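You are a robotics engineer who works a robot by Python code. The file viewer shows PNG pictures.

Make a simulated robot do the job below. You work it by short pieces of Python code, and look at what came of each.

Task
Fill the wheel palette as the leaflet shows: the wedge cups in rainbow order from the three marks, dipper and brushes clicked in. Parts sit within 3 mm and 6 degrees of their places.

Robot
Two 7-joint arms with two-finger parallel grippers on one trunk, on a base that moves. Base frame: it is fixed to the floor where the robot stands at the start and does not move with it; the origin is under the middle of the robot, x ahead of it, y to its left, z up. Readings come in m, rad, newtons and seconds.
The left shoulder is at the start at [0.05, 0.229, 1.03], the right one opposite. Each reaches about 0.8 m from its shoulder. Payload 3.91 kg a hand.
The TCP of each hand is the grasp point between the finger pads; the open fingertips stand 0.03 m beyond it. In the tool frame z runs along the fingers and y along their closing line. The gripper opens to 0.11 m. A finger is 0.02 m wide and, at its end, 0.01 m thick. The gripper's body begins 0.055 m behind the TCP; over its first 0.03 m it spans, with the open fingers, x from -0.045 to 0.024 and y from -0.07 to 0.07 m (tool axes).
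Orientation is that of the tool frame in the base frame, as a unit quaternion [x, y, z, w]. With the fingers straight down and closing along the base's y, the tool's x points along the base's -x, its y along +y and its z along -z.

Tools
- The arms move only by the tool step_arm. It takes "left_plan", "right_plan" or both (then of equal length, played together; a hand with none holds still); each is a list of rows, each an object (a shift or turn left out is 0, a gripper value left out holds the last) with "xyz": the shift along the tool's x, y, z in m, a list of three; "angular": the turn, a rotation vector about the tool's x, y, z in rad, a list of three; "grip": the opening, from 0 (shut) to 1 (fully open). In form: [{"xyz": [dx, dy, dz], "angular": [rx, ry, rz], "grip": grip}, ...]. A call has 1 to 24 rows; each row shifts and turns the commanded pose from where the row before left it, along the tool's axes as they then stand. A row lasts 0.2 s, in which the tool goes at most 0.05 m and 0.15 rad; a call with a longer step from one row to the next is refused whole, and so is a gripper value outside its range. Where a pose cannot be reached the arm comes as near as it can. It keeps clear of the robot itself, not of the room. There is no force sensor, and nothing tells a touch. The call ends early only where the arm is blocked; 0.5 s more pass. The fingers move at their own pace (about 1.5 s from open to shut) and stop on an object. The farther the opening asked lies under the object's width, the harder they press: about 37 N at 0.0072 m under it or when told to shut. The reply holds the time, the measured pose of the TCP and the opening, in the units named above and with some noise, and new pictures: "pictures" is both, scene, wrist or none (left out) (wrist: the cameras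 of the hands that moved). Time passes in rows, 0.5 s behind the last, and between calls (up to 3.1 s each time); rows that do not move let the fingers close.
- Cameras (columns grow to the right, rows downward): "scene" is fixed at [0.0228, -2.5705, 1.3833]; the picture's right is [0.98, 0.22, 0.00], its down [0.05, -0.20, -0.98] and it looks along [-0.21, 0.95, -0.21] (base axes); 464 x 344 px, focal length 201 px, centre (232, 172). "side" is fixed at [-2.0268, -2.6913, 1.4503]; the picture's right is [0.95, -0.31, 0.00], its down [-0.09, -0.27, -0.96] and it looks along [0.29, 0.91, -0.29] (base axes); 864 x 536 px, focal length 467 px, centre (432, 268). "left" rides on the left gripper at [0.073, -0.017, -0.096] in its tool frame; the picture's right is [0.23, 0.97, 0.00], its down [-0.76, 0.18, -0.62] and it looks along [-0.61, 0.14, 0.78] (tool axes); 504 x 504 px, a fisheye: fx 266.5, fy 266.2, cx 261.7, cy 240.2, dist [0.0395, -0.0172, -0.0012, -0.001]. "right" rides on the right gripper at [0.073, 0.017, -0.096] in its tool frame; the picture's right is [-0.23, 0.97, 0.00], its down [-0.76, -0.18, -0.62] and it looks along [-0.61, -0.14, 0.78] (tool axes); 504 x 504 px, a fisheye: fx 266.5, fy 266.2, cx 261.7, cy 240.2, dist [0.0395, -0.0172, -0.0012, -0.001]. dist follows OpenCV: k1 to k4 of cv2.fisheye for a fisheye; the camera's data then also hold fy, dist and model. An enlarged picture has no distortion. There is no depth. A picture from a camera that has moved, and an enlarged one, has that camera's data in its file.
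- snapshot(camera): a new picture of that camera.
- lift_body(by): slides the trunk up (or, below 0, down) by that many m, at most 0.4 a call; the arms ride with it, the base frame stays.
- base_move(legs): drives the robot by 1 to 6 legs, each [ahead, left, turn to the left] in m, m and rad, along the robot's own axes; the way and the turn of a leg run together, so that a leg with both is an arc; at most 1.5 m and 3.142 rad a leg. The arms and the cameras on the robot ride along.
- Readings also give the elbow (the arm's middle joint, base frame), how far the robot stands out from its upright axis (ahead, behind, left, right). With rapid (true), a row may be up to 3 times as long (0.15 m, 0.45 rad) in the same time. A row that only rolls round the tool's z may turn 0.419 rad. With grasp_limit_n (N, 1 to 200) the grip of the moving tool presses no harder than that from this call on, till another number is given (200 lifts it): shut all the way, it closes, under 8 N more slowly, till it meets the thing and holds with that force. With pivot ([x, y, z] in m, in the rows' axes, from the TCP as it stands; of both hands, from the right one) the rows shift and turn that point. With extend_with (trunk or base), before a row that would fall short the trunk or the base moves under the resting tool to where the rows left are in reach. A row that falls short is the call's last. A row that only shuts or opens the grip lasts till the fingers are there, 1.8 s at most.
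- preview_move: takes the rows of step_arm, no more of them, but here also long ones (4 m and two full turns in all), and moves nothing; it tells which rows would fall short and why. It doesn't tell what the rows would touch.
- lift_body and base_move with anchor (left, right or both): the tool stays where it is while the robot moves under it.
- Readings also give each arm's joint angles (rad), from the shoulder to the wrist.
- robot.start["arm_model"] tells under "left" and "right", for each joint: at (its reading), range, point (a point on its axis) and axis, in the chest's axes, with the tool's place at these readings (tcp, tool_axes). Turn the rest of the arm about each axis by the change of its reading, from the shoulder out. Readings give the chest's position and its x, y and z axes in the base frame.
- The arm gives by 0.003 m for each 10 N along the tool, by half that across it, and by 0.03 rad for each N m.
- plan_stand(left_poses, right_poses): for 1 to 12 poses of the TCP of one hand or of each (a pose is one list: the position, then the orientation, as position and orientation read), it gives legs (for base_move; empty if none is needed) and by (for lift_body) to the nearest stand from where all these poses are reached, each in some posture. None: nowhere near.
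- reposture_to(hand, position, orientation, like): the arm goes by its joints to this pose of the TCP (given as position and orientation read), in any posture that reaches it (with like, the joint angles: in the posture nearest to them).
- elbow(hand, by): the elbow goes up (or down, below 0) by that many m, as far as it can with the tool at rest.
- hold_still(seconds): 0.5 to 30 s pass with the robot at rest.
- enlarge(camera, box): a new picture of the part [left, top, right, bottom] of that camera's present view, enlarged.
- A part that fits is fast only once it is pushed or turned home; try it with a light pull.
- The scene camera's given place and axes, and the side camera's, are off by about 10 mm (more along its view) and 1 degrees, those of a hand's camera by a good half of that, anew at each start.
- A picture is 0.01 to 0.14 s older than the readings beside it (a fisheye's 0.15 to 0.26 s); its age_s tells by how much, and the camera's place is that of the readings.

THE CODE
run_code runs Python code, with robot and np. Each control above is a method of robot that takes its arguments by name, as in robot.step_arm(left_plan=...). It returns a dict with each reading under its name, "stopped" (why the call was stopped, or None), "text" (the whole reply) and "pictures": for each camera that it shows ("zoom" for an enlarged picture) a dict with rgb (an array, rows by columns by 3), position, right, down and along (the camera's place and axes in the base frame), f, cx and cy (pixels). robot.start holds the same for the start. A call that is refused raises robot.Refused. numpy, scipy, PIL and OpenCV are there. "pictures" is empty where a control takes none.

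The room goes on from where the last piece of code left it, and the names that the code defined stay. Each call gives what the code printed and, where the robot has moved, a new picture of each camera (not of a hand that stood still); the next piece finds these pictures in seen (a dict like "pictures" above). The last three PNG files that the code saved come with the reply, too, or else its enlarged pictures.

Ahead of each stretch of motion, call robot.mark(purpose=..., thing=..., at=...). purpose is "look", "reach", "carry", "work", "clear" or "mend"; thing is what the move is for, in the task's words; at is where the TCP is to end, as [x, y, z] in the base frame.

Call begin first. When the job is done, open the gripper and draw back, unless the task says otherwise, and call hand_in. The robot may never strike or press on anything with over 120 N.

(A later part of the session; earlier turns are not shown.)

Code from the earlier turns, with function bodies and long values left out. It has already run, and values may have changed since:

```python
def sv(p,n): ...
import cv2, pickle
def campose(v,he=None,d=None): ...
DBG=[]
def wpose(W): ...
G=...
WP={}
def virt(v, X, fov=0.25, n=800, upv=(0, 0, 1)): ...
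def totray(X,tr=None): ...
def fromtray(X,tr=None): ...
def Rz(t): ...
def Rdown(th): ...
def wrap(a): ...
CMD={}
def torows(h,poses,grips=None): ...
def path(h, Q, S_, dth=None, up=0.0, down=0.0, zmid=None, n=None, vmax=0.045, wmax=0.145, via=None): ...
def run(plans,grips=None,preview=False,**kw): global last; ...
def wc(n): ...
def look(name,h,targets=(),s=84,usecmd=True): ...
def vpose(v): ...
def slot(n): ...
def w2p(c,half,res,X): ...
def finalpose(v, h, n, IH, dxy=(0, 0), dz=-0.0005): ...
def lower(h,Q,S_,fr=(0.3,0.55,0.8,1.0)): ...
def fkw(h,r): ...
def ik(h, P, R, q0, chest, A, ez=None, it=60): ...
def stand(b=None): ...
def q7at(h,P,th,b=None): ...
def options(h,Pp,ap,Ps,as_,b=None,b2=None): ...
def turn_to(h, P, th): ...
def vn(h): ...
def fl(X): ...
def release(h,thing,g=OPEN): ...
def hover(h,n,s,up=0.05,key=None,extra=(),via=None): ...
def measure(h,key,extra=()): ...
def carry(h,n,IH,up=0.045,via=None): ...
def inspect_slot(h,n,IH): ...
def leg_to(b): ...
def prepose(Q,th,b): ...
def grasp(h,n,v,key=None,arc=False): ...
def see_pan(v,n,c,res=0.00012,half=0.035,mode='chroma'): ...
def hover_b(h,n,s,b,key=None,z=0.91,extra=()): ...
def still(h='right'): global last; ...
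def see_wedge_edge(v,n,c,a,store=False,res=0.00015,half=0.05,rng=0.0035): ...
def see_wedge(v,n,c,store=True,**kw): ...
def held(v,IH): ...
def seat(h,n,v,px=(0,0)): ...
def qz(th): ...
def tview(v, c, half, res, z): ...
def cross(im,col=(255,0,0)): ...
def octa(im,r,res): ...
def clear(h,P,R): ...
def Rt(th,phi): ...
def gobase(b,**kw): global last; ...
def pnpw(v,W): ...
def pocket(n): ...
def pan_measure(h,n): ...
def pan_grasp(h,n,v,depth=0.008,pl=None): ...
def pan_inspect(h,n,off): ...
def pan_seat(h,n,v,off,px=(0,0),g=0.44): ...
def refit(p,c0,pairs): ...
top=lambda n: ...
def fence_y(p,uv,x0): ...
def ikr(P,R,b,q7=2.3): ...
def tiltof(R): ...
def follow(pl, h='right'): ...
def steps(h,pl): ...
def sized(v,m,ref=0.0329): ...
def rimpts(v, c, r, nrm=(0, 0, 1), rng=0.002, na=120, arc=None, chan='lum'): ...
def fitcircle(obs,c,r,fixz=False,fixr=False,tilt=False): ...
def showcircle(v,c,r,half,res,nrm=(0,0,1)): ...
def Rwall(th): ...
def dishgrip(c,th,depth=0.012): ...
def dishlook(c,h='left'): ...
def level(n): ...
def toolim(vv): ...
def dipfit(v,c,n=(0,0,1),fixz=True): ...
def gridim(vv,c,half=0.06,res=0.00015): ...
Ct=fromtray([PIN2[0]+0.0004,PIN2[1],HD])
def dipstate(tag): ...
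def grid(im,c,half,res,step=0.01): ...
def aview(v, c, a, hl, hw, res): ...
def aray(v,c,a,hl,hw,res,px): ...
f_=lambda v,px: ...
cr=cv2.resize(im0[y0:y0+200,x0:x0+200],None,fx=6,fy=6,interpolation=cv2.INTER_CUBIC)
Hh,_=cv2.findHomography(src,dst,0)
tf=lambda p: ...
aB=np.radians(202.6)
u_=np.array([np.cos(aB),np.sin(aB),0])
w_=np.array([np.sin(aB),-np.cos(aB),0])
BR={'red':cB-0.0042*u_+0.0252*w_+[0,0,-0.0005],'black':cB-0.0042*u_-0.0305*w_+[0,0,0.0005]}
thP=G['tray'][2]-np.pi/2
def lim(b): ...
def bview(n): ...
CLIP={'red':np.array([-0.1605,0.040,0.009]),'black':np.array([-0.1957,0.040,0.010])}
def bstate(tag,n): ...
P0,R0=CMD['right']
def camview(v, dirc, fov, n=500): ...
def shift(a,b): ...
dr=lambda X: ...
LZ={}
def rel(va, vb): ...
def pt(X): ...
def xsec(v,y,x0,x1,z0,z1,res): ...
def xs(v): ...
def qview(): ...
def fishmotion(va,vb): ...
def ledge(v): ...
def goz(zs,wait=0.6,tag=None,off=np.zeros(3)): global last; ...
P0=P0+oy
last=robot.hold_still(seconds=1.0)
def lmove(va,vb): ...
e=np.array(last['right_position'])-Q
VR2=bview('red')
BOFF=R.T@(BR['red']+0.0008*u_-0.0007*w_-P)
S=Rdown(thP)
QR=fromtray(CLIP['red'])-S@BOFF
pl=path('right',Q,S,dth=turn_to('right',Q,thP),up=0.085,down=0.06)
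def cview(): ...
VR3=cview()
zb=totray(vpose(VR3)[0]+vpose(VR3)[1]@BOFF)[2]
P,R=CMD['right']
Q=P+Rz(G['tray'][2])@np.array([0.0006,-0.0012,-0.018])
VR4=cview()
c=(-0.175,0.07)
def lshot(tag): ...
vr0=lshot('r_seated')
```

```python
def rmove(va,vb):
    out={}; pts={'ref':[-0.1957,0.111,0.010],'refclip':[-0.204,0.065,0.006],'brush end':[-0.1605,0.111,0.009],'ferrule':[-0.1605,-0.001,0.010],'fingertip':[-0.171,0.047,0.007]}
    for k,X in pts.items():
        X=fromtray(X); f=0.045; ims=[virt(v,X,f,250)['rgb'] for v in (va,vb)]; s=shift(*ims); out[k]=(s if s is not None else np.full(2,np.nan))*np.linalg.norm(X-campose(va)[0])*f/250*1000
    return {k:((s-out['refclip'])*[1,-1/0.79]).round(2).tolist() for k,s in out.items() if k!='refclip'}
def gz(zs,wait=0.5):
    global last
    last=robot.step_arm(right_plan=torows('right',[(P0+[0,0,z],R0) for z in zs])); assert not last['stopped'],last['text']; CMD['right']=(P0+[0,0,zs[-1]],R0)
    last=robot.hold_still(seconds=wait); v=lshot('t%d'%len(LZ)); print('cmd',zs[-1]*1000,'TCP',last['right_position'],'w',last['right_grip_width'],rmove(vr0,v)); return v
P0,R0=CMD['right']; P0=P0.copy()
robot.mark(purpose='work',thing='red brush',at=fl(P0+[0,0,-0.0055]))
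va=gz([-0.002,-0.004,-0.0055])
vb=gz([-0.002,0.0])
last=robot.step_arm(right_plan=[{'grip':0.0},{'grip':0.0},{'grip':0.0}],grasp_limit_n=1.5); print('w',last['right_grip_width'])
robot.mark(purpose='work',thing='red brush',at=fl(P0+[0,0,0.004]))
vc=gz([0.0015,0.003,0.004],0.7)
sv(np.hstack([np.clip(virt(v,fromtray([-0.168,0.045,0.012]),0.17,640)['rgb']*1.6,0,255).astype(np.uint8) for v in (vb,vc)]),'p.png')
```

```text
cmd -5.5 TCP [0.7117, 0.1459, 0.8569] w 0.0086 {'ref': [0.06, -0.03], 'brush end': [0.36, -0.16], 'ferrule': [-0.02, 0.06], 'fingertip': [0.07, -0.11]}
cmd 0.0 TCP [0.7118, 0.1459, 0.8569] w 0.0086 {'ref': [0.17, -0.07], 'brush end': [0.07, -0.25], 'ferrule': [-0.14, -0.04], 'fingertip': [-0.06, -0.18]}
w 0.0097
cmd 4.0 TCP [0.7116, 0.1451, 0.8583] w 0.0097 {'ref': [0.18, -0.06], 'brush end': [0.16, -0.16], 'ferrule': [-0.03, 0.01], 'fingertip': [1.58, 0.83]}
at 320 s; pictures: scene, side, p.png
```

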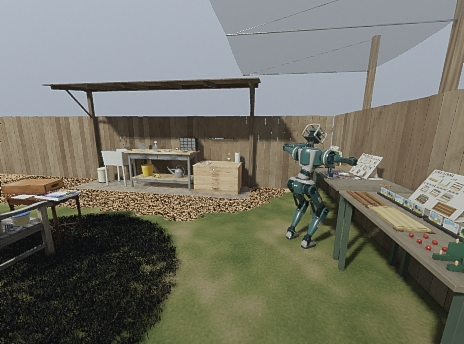

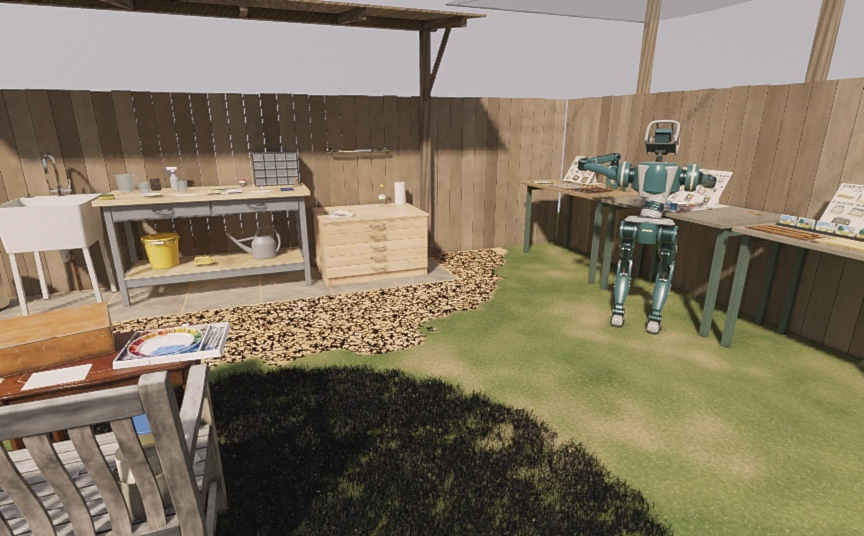

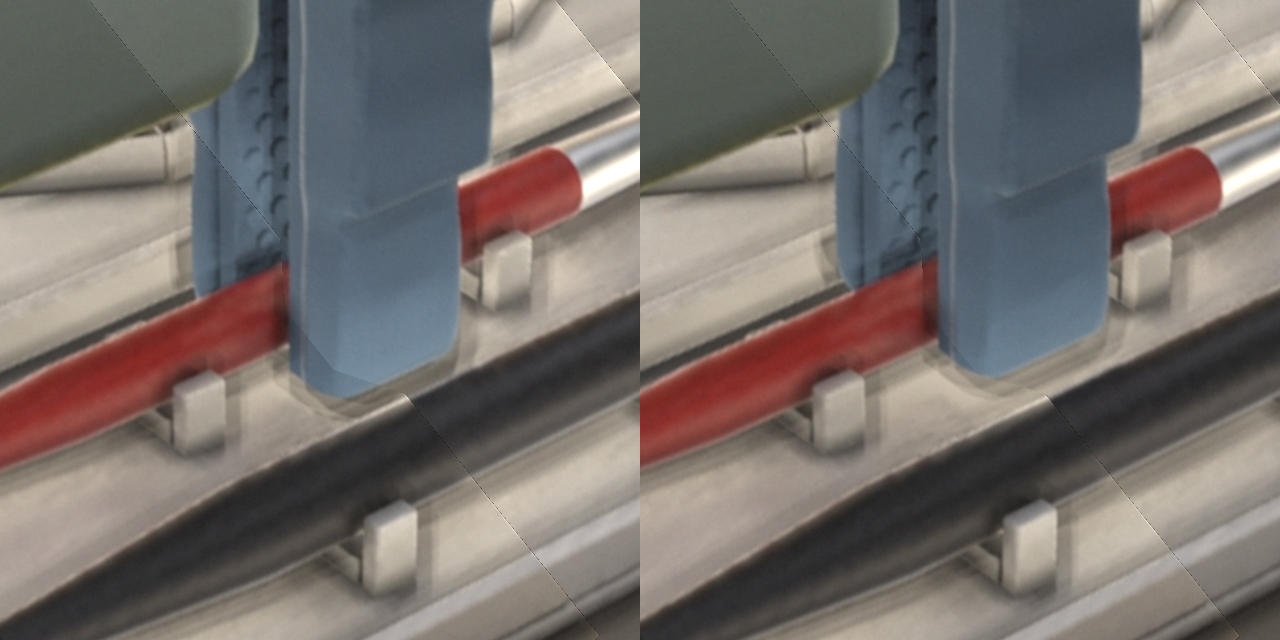

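```python
robot.mark(purpose='clear',thing='red brush',at=fl(P0+[0,0,0.013]))
vd=gz([0.007,0.010,0.013],0.7)
sv(np.hstack([np.clip(virt(v,fromtray([-0.168,0.045,0.012]),0.17,640)['rgb']*1.6,0,255).astype(np.uint8) for v in (vb,vd)]),'p.png')
```

```text
cmd 13.0 TCP [0.713, 0.147, 0.8675] w 0.0098 {'ref': [0.16, -0.07], 'brush end': [3.38, 8.52], 'ferrule': [-0.87, 7.4], 'fingertip': [11.14, 6.42]}
at 322 s; pictures: scene, right, side, p.png
```

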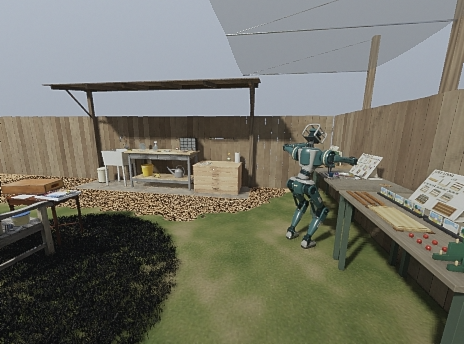

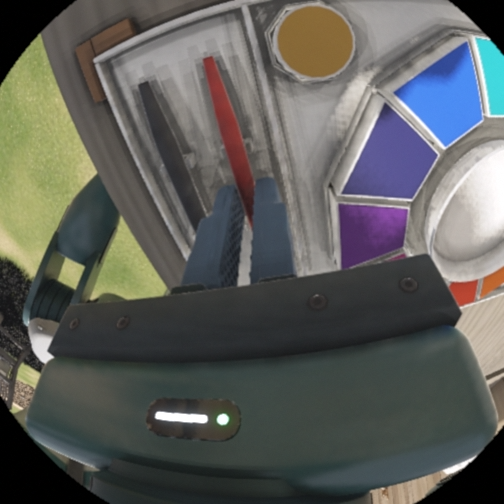

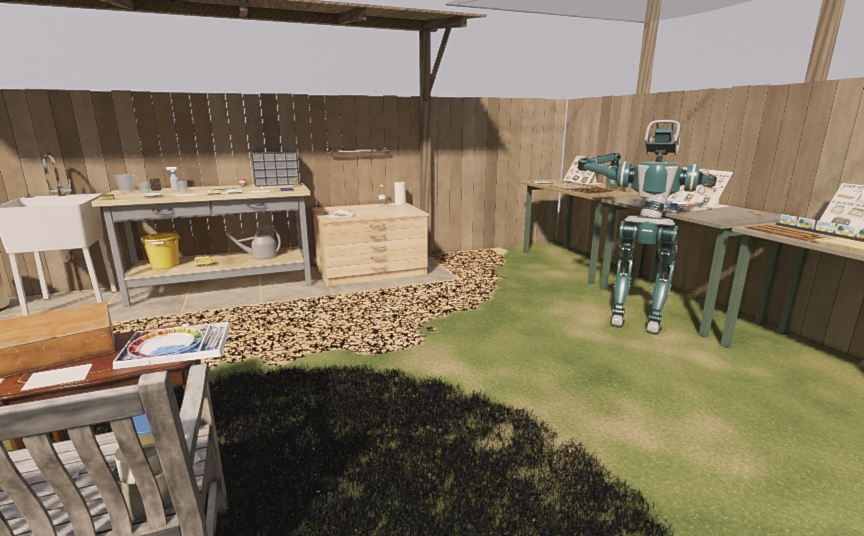

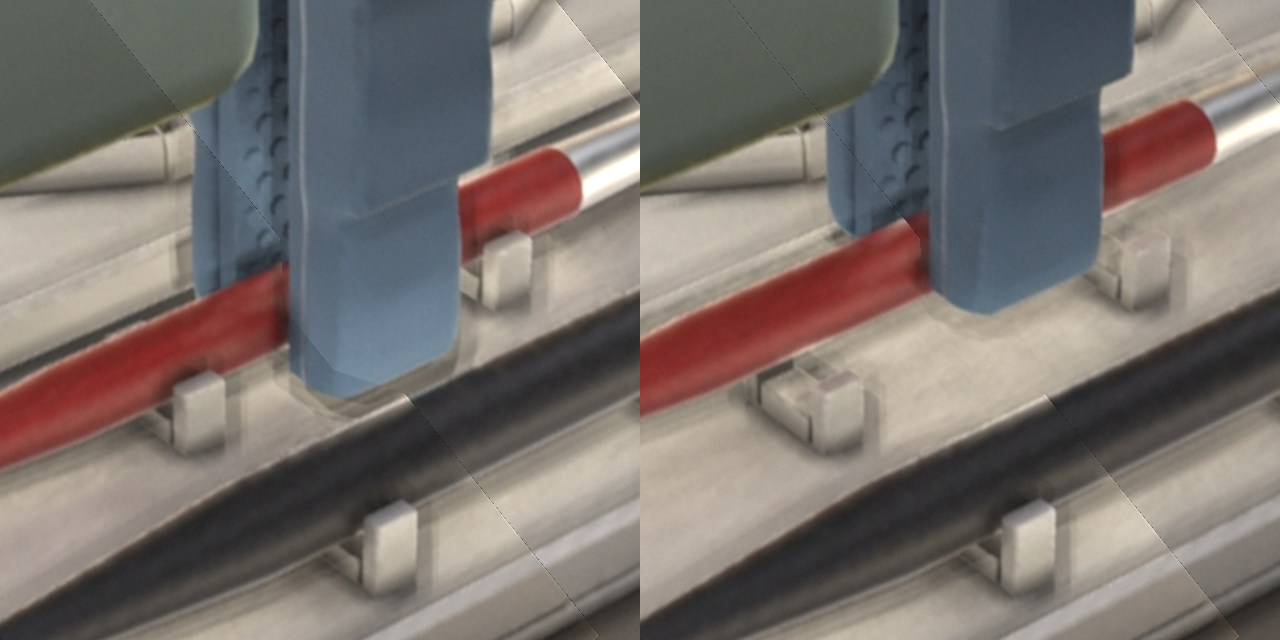

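```python
VR5=cview(); c=(-0.175,0.07)
sv(np.hstack([grid(tview(VR5,c,0.05,0.00015,z),c,0.05,0.00015) for z in (0.0095,0.0175)]),'clips.png')
sv(np.clip(virt(vd,fromtray([-0.17,0.045,0.012]),0.36,1100)['rgb']*1.5,0,255).astype(np.uint8),'l.png')
```

```text
at 322 s; pictures: clips.png, l.png
```

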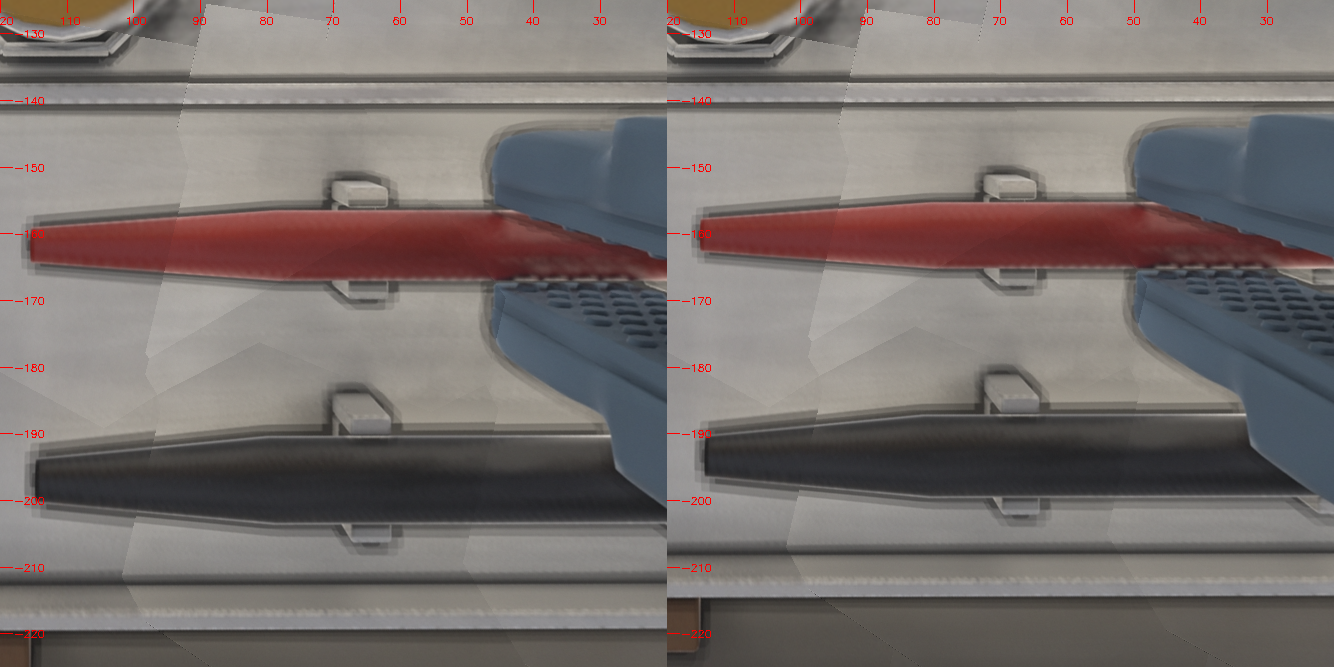

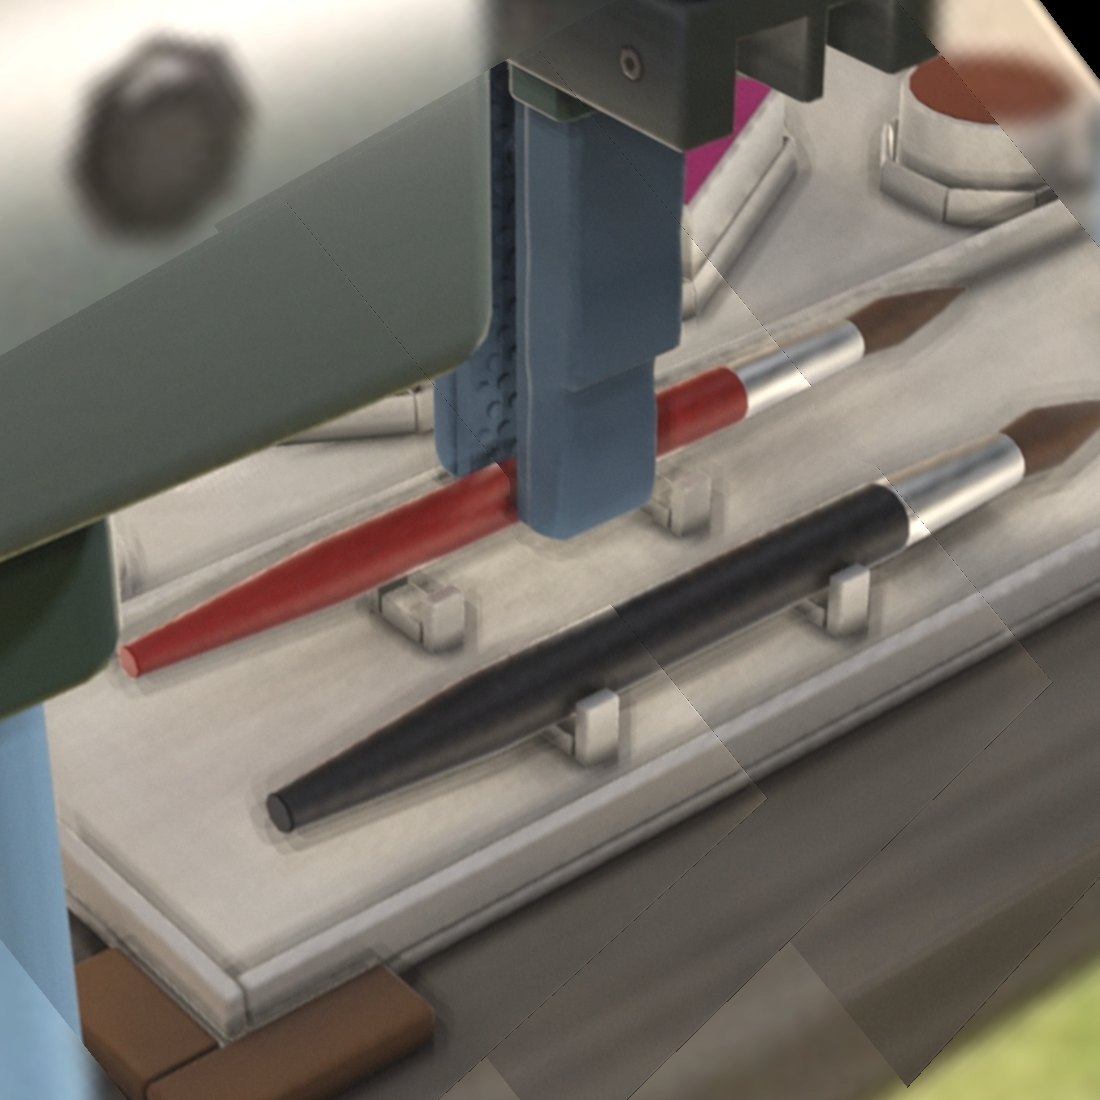

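```python
P0=P0+Rz(G['tray'][2])@np.array([-0.0008,-0.0002,0])
robot.mark(purpose='mend',thing='red brush',at=fl(P0+[0,0,0.0005]))
ve=gz([0.011,0.008,0.005,0.0025,0.0005],0.5)
VR6=cview(); c=(-0.175,0.07); sv(grid(tview(VR6,c,0.05,0.0001,0.0095),c,0.05,0.0001),'clips.png')
sv(np.hstack([np.clip(virt(v,fromtray([-0.168,0.045,0.012]),0.17,640)['rgb']*1.6,0,255).astype(np.uint8) for v in (vb,ve)]),'p.png')
```

```text
cmd 0.5 TCP [0.7121, 0.1468, 0.8562] w 0.01 {'ref': [0.17, -0.05], 'brush end': [0.37, -0.11], 'ferrule': [-0.04, -0.05], 'fingertip': [0.9, 0.36]}
at 323 s; pictures: scene, right, side, clips.png, p.png
```

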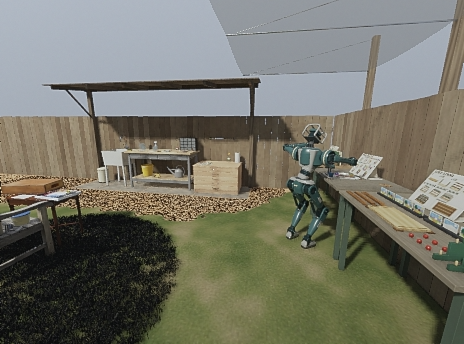

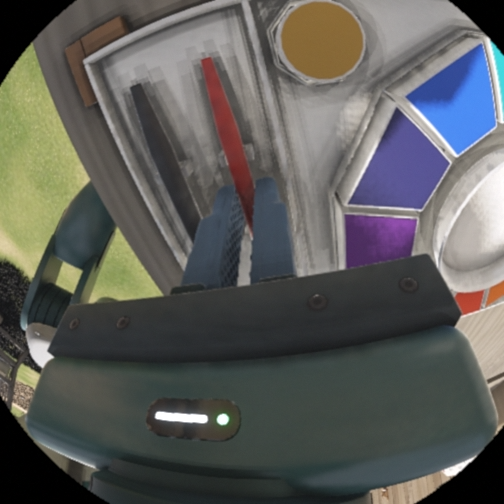

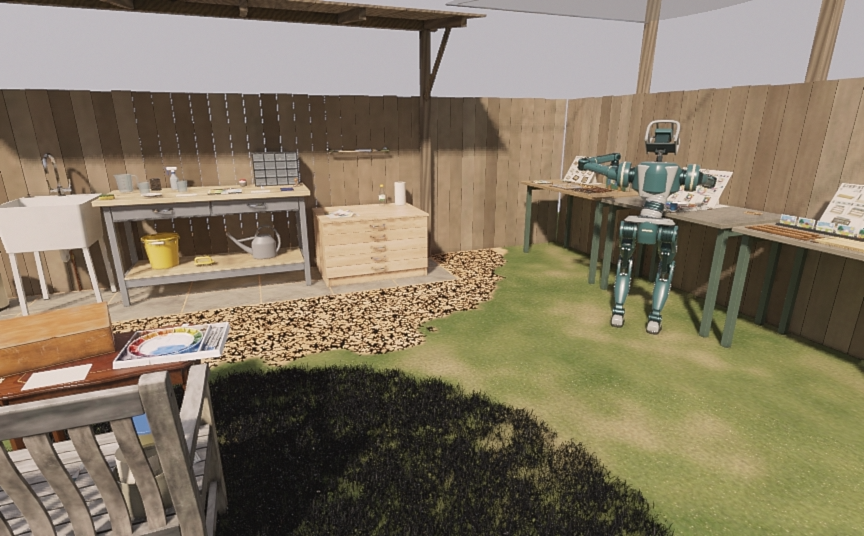

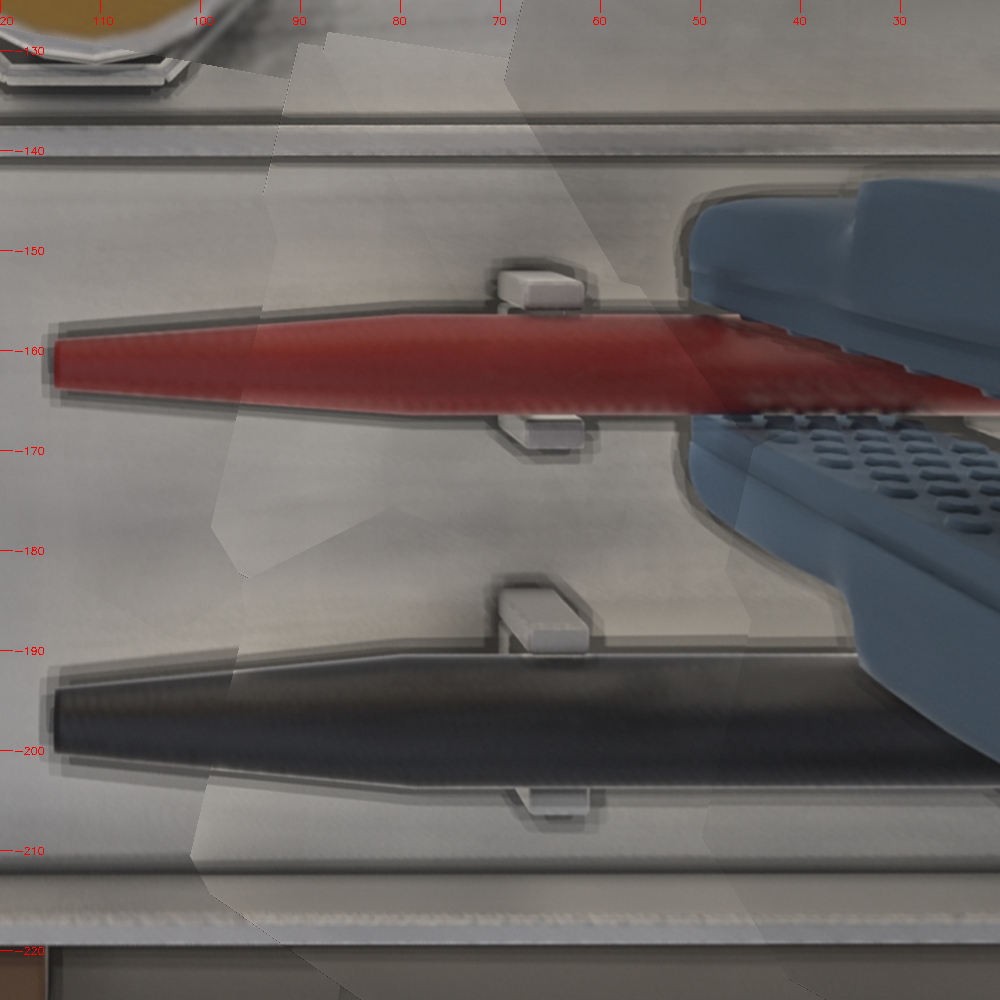

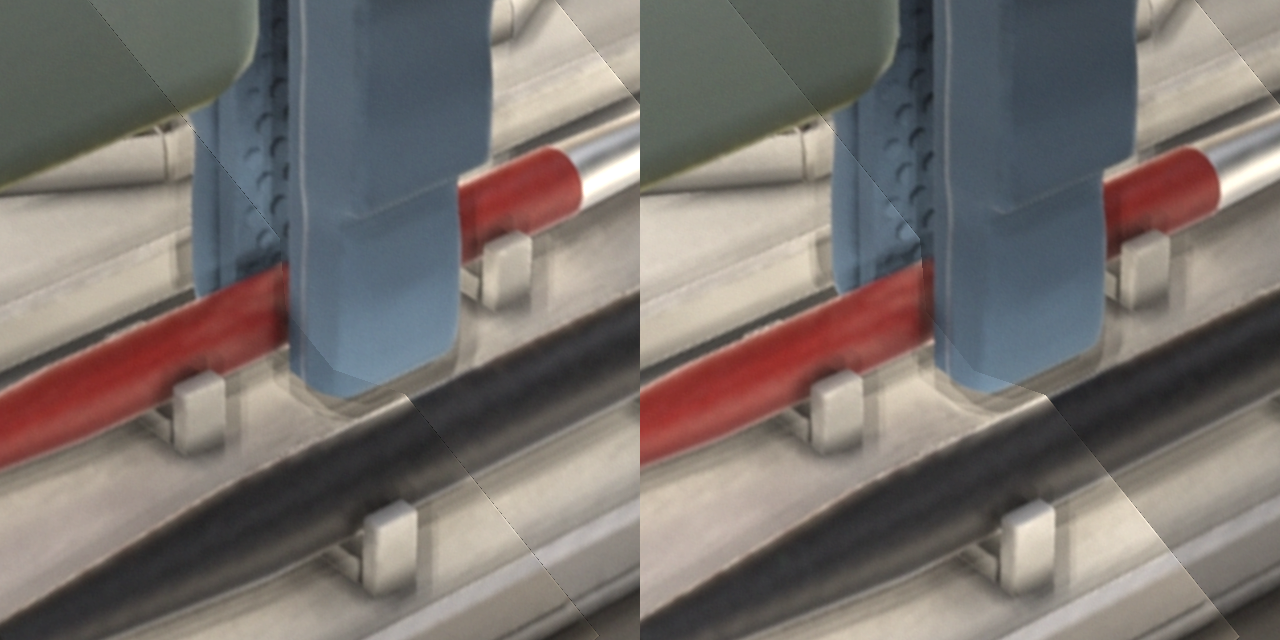

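```python
robot.mark(purpose='work',thing='red brush',at=fl(P0+[0,0,-0.0045]))
run({'right':[CMD['right']]},{'right':[0.0]},grasp_limit_n=35)
va=gz([-0.001,-0.003,-0.0045])
last=robot.step_arm(right_plan=torows('right',[(P0+[0,0,z],R0) for z in (-0.002,-0.0005)])); CMD['right']=(P0+[0,0,-0.0005],R0)
last=robot.step_arm(right_plan=[{'grip':0.0},{'grip':0.0},{'grip':0.0}],grasp_limit_n=1.5); vb2=lshot('r_light'); print('w',last['right_grip_width'])
robot.mark(purpose='work',thing='red brush',at=fl(P0+[0,0,0.003]))
vc=gz([0.0005,0.0015,0.0023,0.003],0.6)
sv(np.hstack([np.clip(virt(v,fromtray([-0.168,0.045,0.012]),0.17,640)['rgb']*1.6,0,255).astype(np.uint8) for v in (vb2,vc)]),'p.png')
```

```text
right t 324.0 P [0.712  0.1468 0.8561] err mm [ 0.1  0.8 -0.9] rot mrad [ 3.8 -0.9 -1.6] w 0.0088 
   q [1.395, 0.374, -1.515, 1.883, -1.733, 1.611, 0.639] elb [0.8858, -0.099, 1.0374] chest [0.4159, -0.0969, 1.0889] stop None
cmd -4.5 TCP [0.712, 0.1468, 0.8561] w 0.0088 {'ref': [0.13, 0.03], 'brush end': [0.59, 0.03], 'ferrule': [0.05, -0.02], 'fingertip': [0.74, 0.31]}
w 0.0098
cmd 3.0 TCP [0.7121, 0.1473, 0.8578] w 0.0098 {'ref': [0.06, 0.08], 'brush end': [0.19, 0.21], 'ferrule': [0.13, -0.04], 'fingertip': [1.16, 0.73]}
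at 329 s; pictures: scene, side, p.png
```

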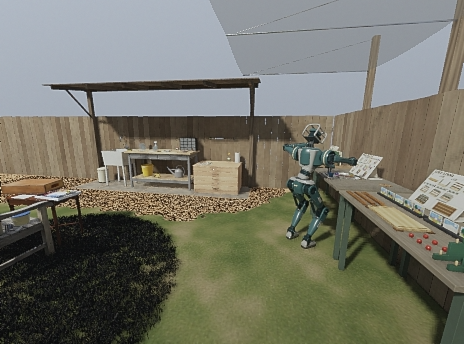

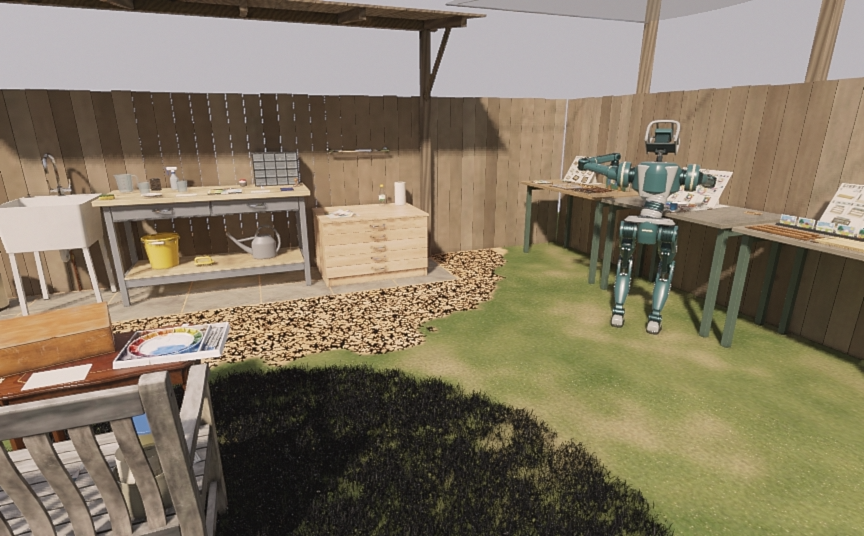

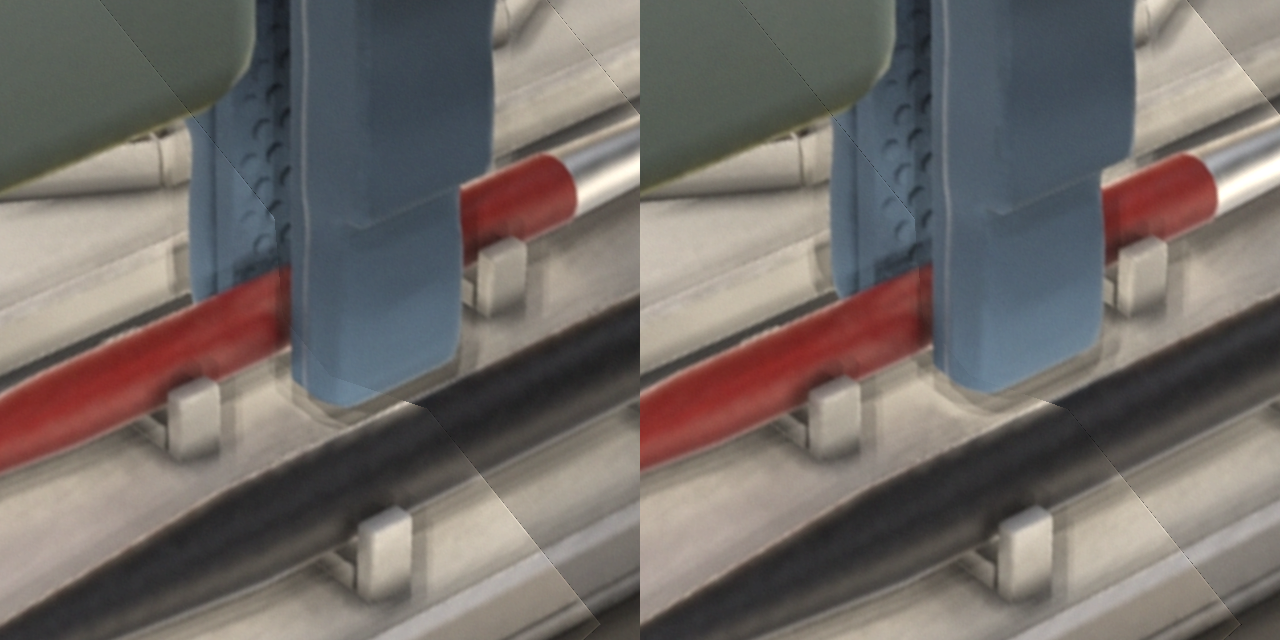

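```python
Q=np.array([0.77,0.12,1.07]); robot.mark(purpose='clear',thing='red brush',at=fl(Q))
run({'right':[CMD['right']]},{'right':[0.13]},grasp_limit_n=35)
vo=lshot('r_open'); print(rmove(vr0,vo))
pl=path('right',Q,Rdown(thP),up=0.07); print(len(pl),steps('right',pl),[p.round(3) for p,R in pl])
r=run({'right':pl},preview=True); assert 'every row is in reach' in r['text']
run({'right':pl},{'right':[0.13,0.13]+[1.0]*(len(pl)-2)}); still('right'); print(last['right_grip_width'])
```

```text
right t 329.1 P [0.7125 0.1457 0.859 ] err mm [ 0.6 -0.3 -0.5] rot mrad [-1.7 -3.9 -0.3] w 0.0146 
   q [1.4, 0.37, -1.513, 1.881, -1.726, 1.618, 0.637] elb [0.8865, -0.0974, 1.0366] chest [0.4166, -0.0979, 1.0881] stop None
{'ref': [0.06, 0.07], 'brush end': [0.2, 0.16], 'ferrule': [0.18, -0.01], 'fingertip': [2.34, 1.27]}
7 (np.float64(0.03889974701592418), np.float64(0.0001651818166680676)) [array([0.712, 0.146, 0.881]), array([0.712, 0.146, 0.92 ]), array([0.723, 0.141, 0.957]), array([0.738, 0.134, 0.992]), array([0.752, 0.128, 1.027]), array([0.764, 0.123, 1.056]), array([0.77, 0.12, 1.07])]
7 rows every row is in reach
right t 330.9 P [0.7697 0.1198 1.07  ] err mm [-0.3 -0.2  0. ] rot mrad [2.7 5.7 2.3] w 0.11 
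   q [1.934, 0.504, -1.463, 1.749, -1.197, 1.78, 0.438] elb [0.8906, -0.149, 1.1892] chest [0.4166, -0.0979, 1.0881] stop None
0.11
at 331 s; pictures: scene, right, side, 1208_zoom.png, 1209_zoom.png, 1210_zoom.png
```

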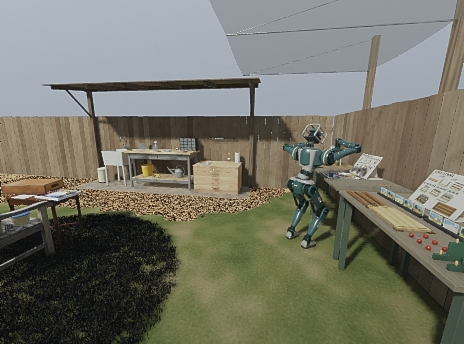

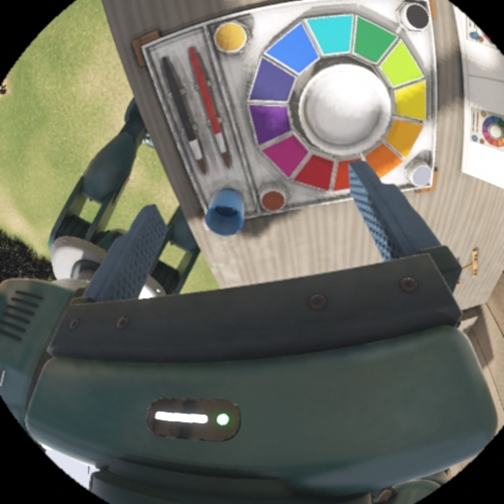

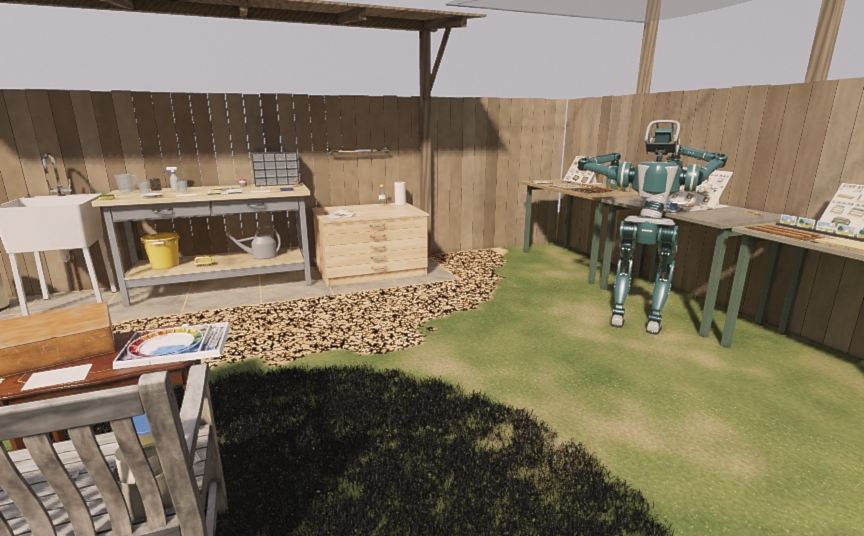

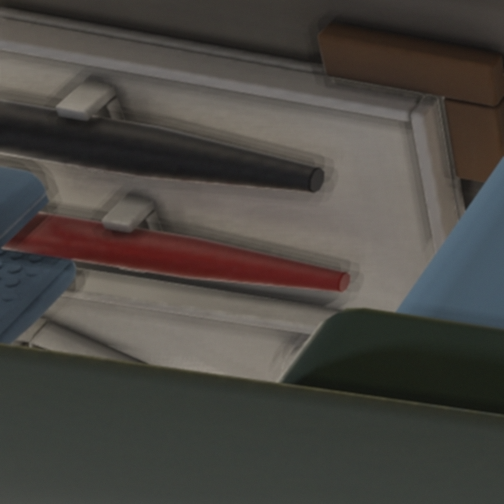

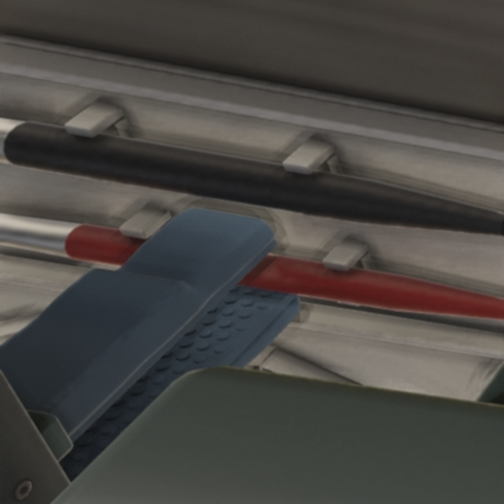

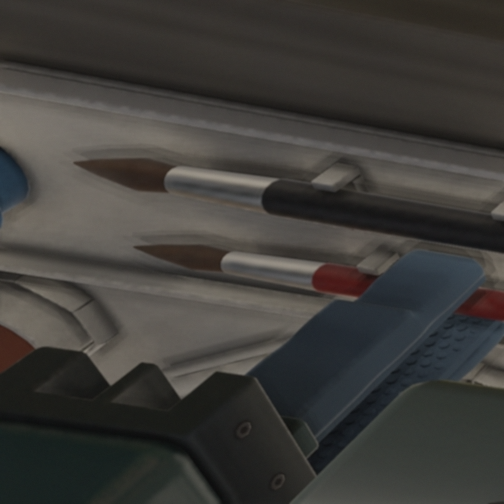

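```python
tg=[fromtray([x,y,0.02]) for x in (-0.19,-0.11,-0.03,0.05,0.115) for y in (0.11,0.037,-0.037,-0.11)]
VE=look(vn('right'),'right',tg,100)
wn_=[n for n in WP if n.endswith('_in')]; print(wn_)
res_={}
for n in wn_:
    try:
        W=see_wedge(VE,n,wc(n),store=False)
        if W is None: print(n,'not seen'); continue
        c_,a_=wpose(W); s_=slot(n[:-3]); res_[n]=(np.array(c_[:2])-np.array(s_[:2]),wrap(a_-s_[2]))
    except Exception as e: print(n,'err',e)
DBG.clear()
m_=np.median([d for d,a in res_.values()],0); print('view offset mm',m_*1000)
for n,(d,a) in res_.items(): print(n,((d-m_)*1000).round(1),round(np.degrees(a),1))
c=(-0.04,0.0); A_=tview(VE,c,0.19,0.0005,0.0208)
M=np.array([[0,-2,190*2],[-2,0,150*2],[0,0,1]])@Hh; B_=np.clip(cv2.warpPerspective(cr,M,(760,760),flags=cv2.INTER_CUBIC)*1.6,0,255).astype(np.uint8)
sv(np.hstack([A_,B_]),'final.png')
c=(-0.178,0.02); im=grid(tview(VE,c,0.125,0.0002,0.0095),c,0.125,0.0002); sv(im[380:900],'brushes.png')
x,e=dipfit(VE,Ct,fixz=True); print('dipper rim vs seat mm',((x[:2]-m_-Ct[:2])*1000).round(1))
```

```text
['blue_in', 'yel_in', 'yor_in', 'red_in', 'ror_in', 'org_in', 'mag_in', 'ind_in', 'vio_in', 'ygr_in', 'teal_in']
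weak ror_in (array([0.8787, 0.0239, 0.8427]), np.float64(-87.4), array([53.3, 32.7, 38.7]))
ror_in not seen
weak org_in (array([0.9253, 0.04  , 0.8427]), np.float64(-55.8), array([50.8, 30.5, 43.4]))
view offset mm [0.1519 0.0702]
blue_in [-0.1 -1. ] 0.2
yel_in [-1.   1.2] -0.0
yor_in [-1.7  0.6] 0.2
red_in [ 0.4 -0.1] 0.3
org_in [0.6 1.3] 1.4
mag_in [ 0.1 -0.8] 0.3
ind_in [ 0.2 -0.8] 0.3
vio_in [ 0.1 -0.6] -0.5
ygr_in [-1.6  0.7] 0.1
teal_in [-0.4  0.1] 0.2
dipper rim vs seat mm [-0.  -0.2]
at 331 s; pictures: final.png, brushes.png
```

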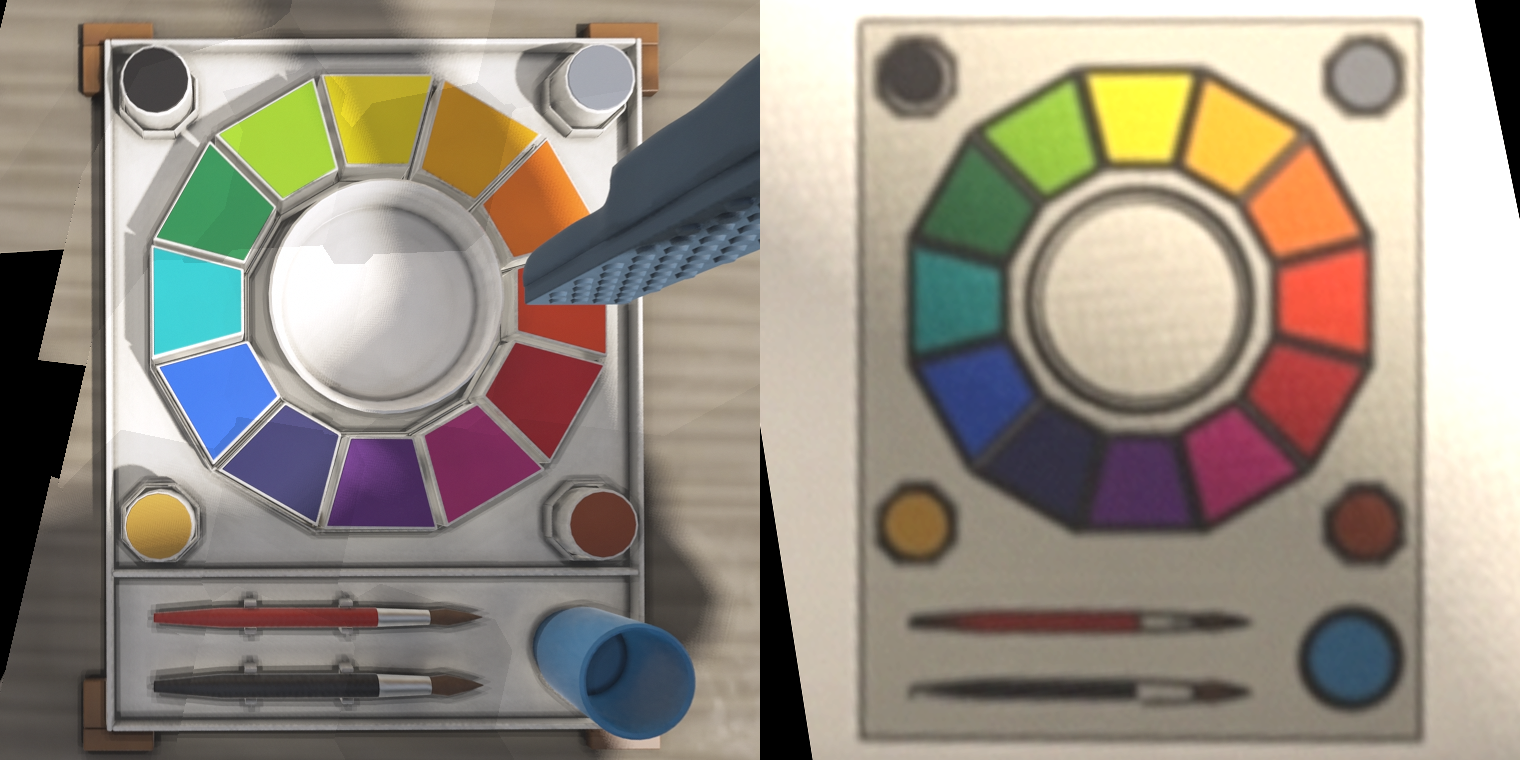

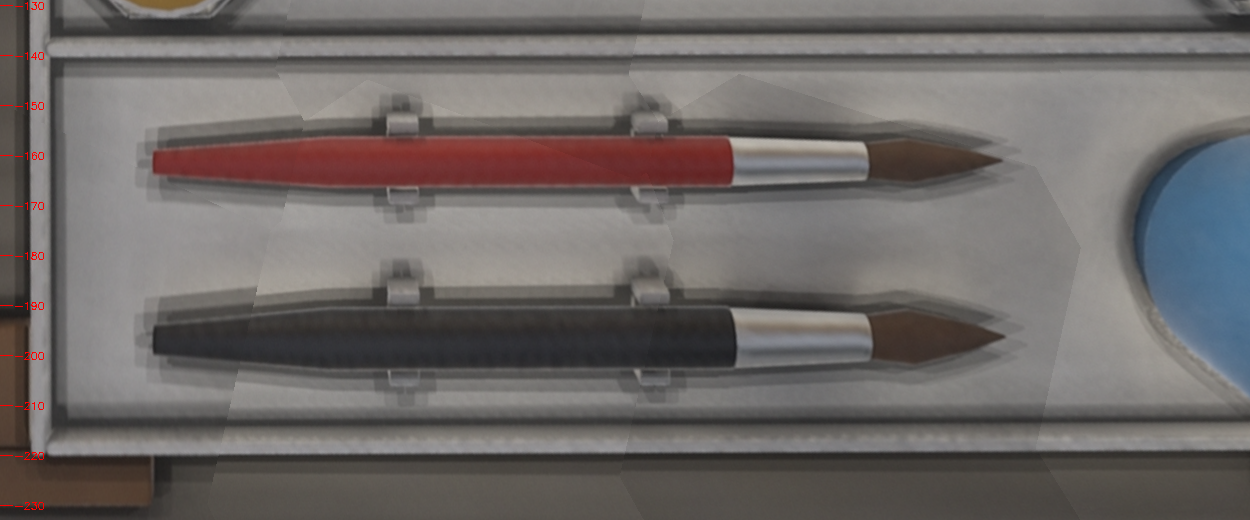

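Request:
hand_in()

```text
Handed in.
```

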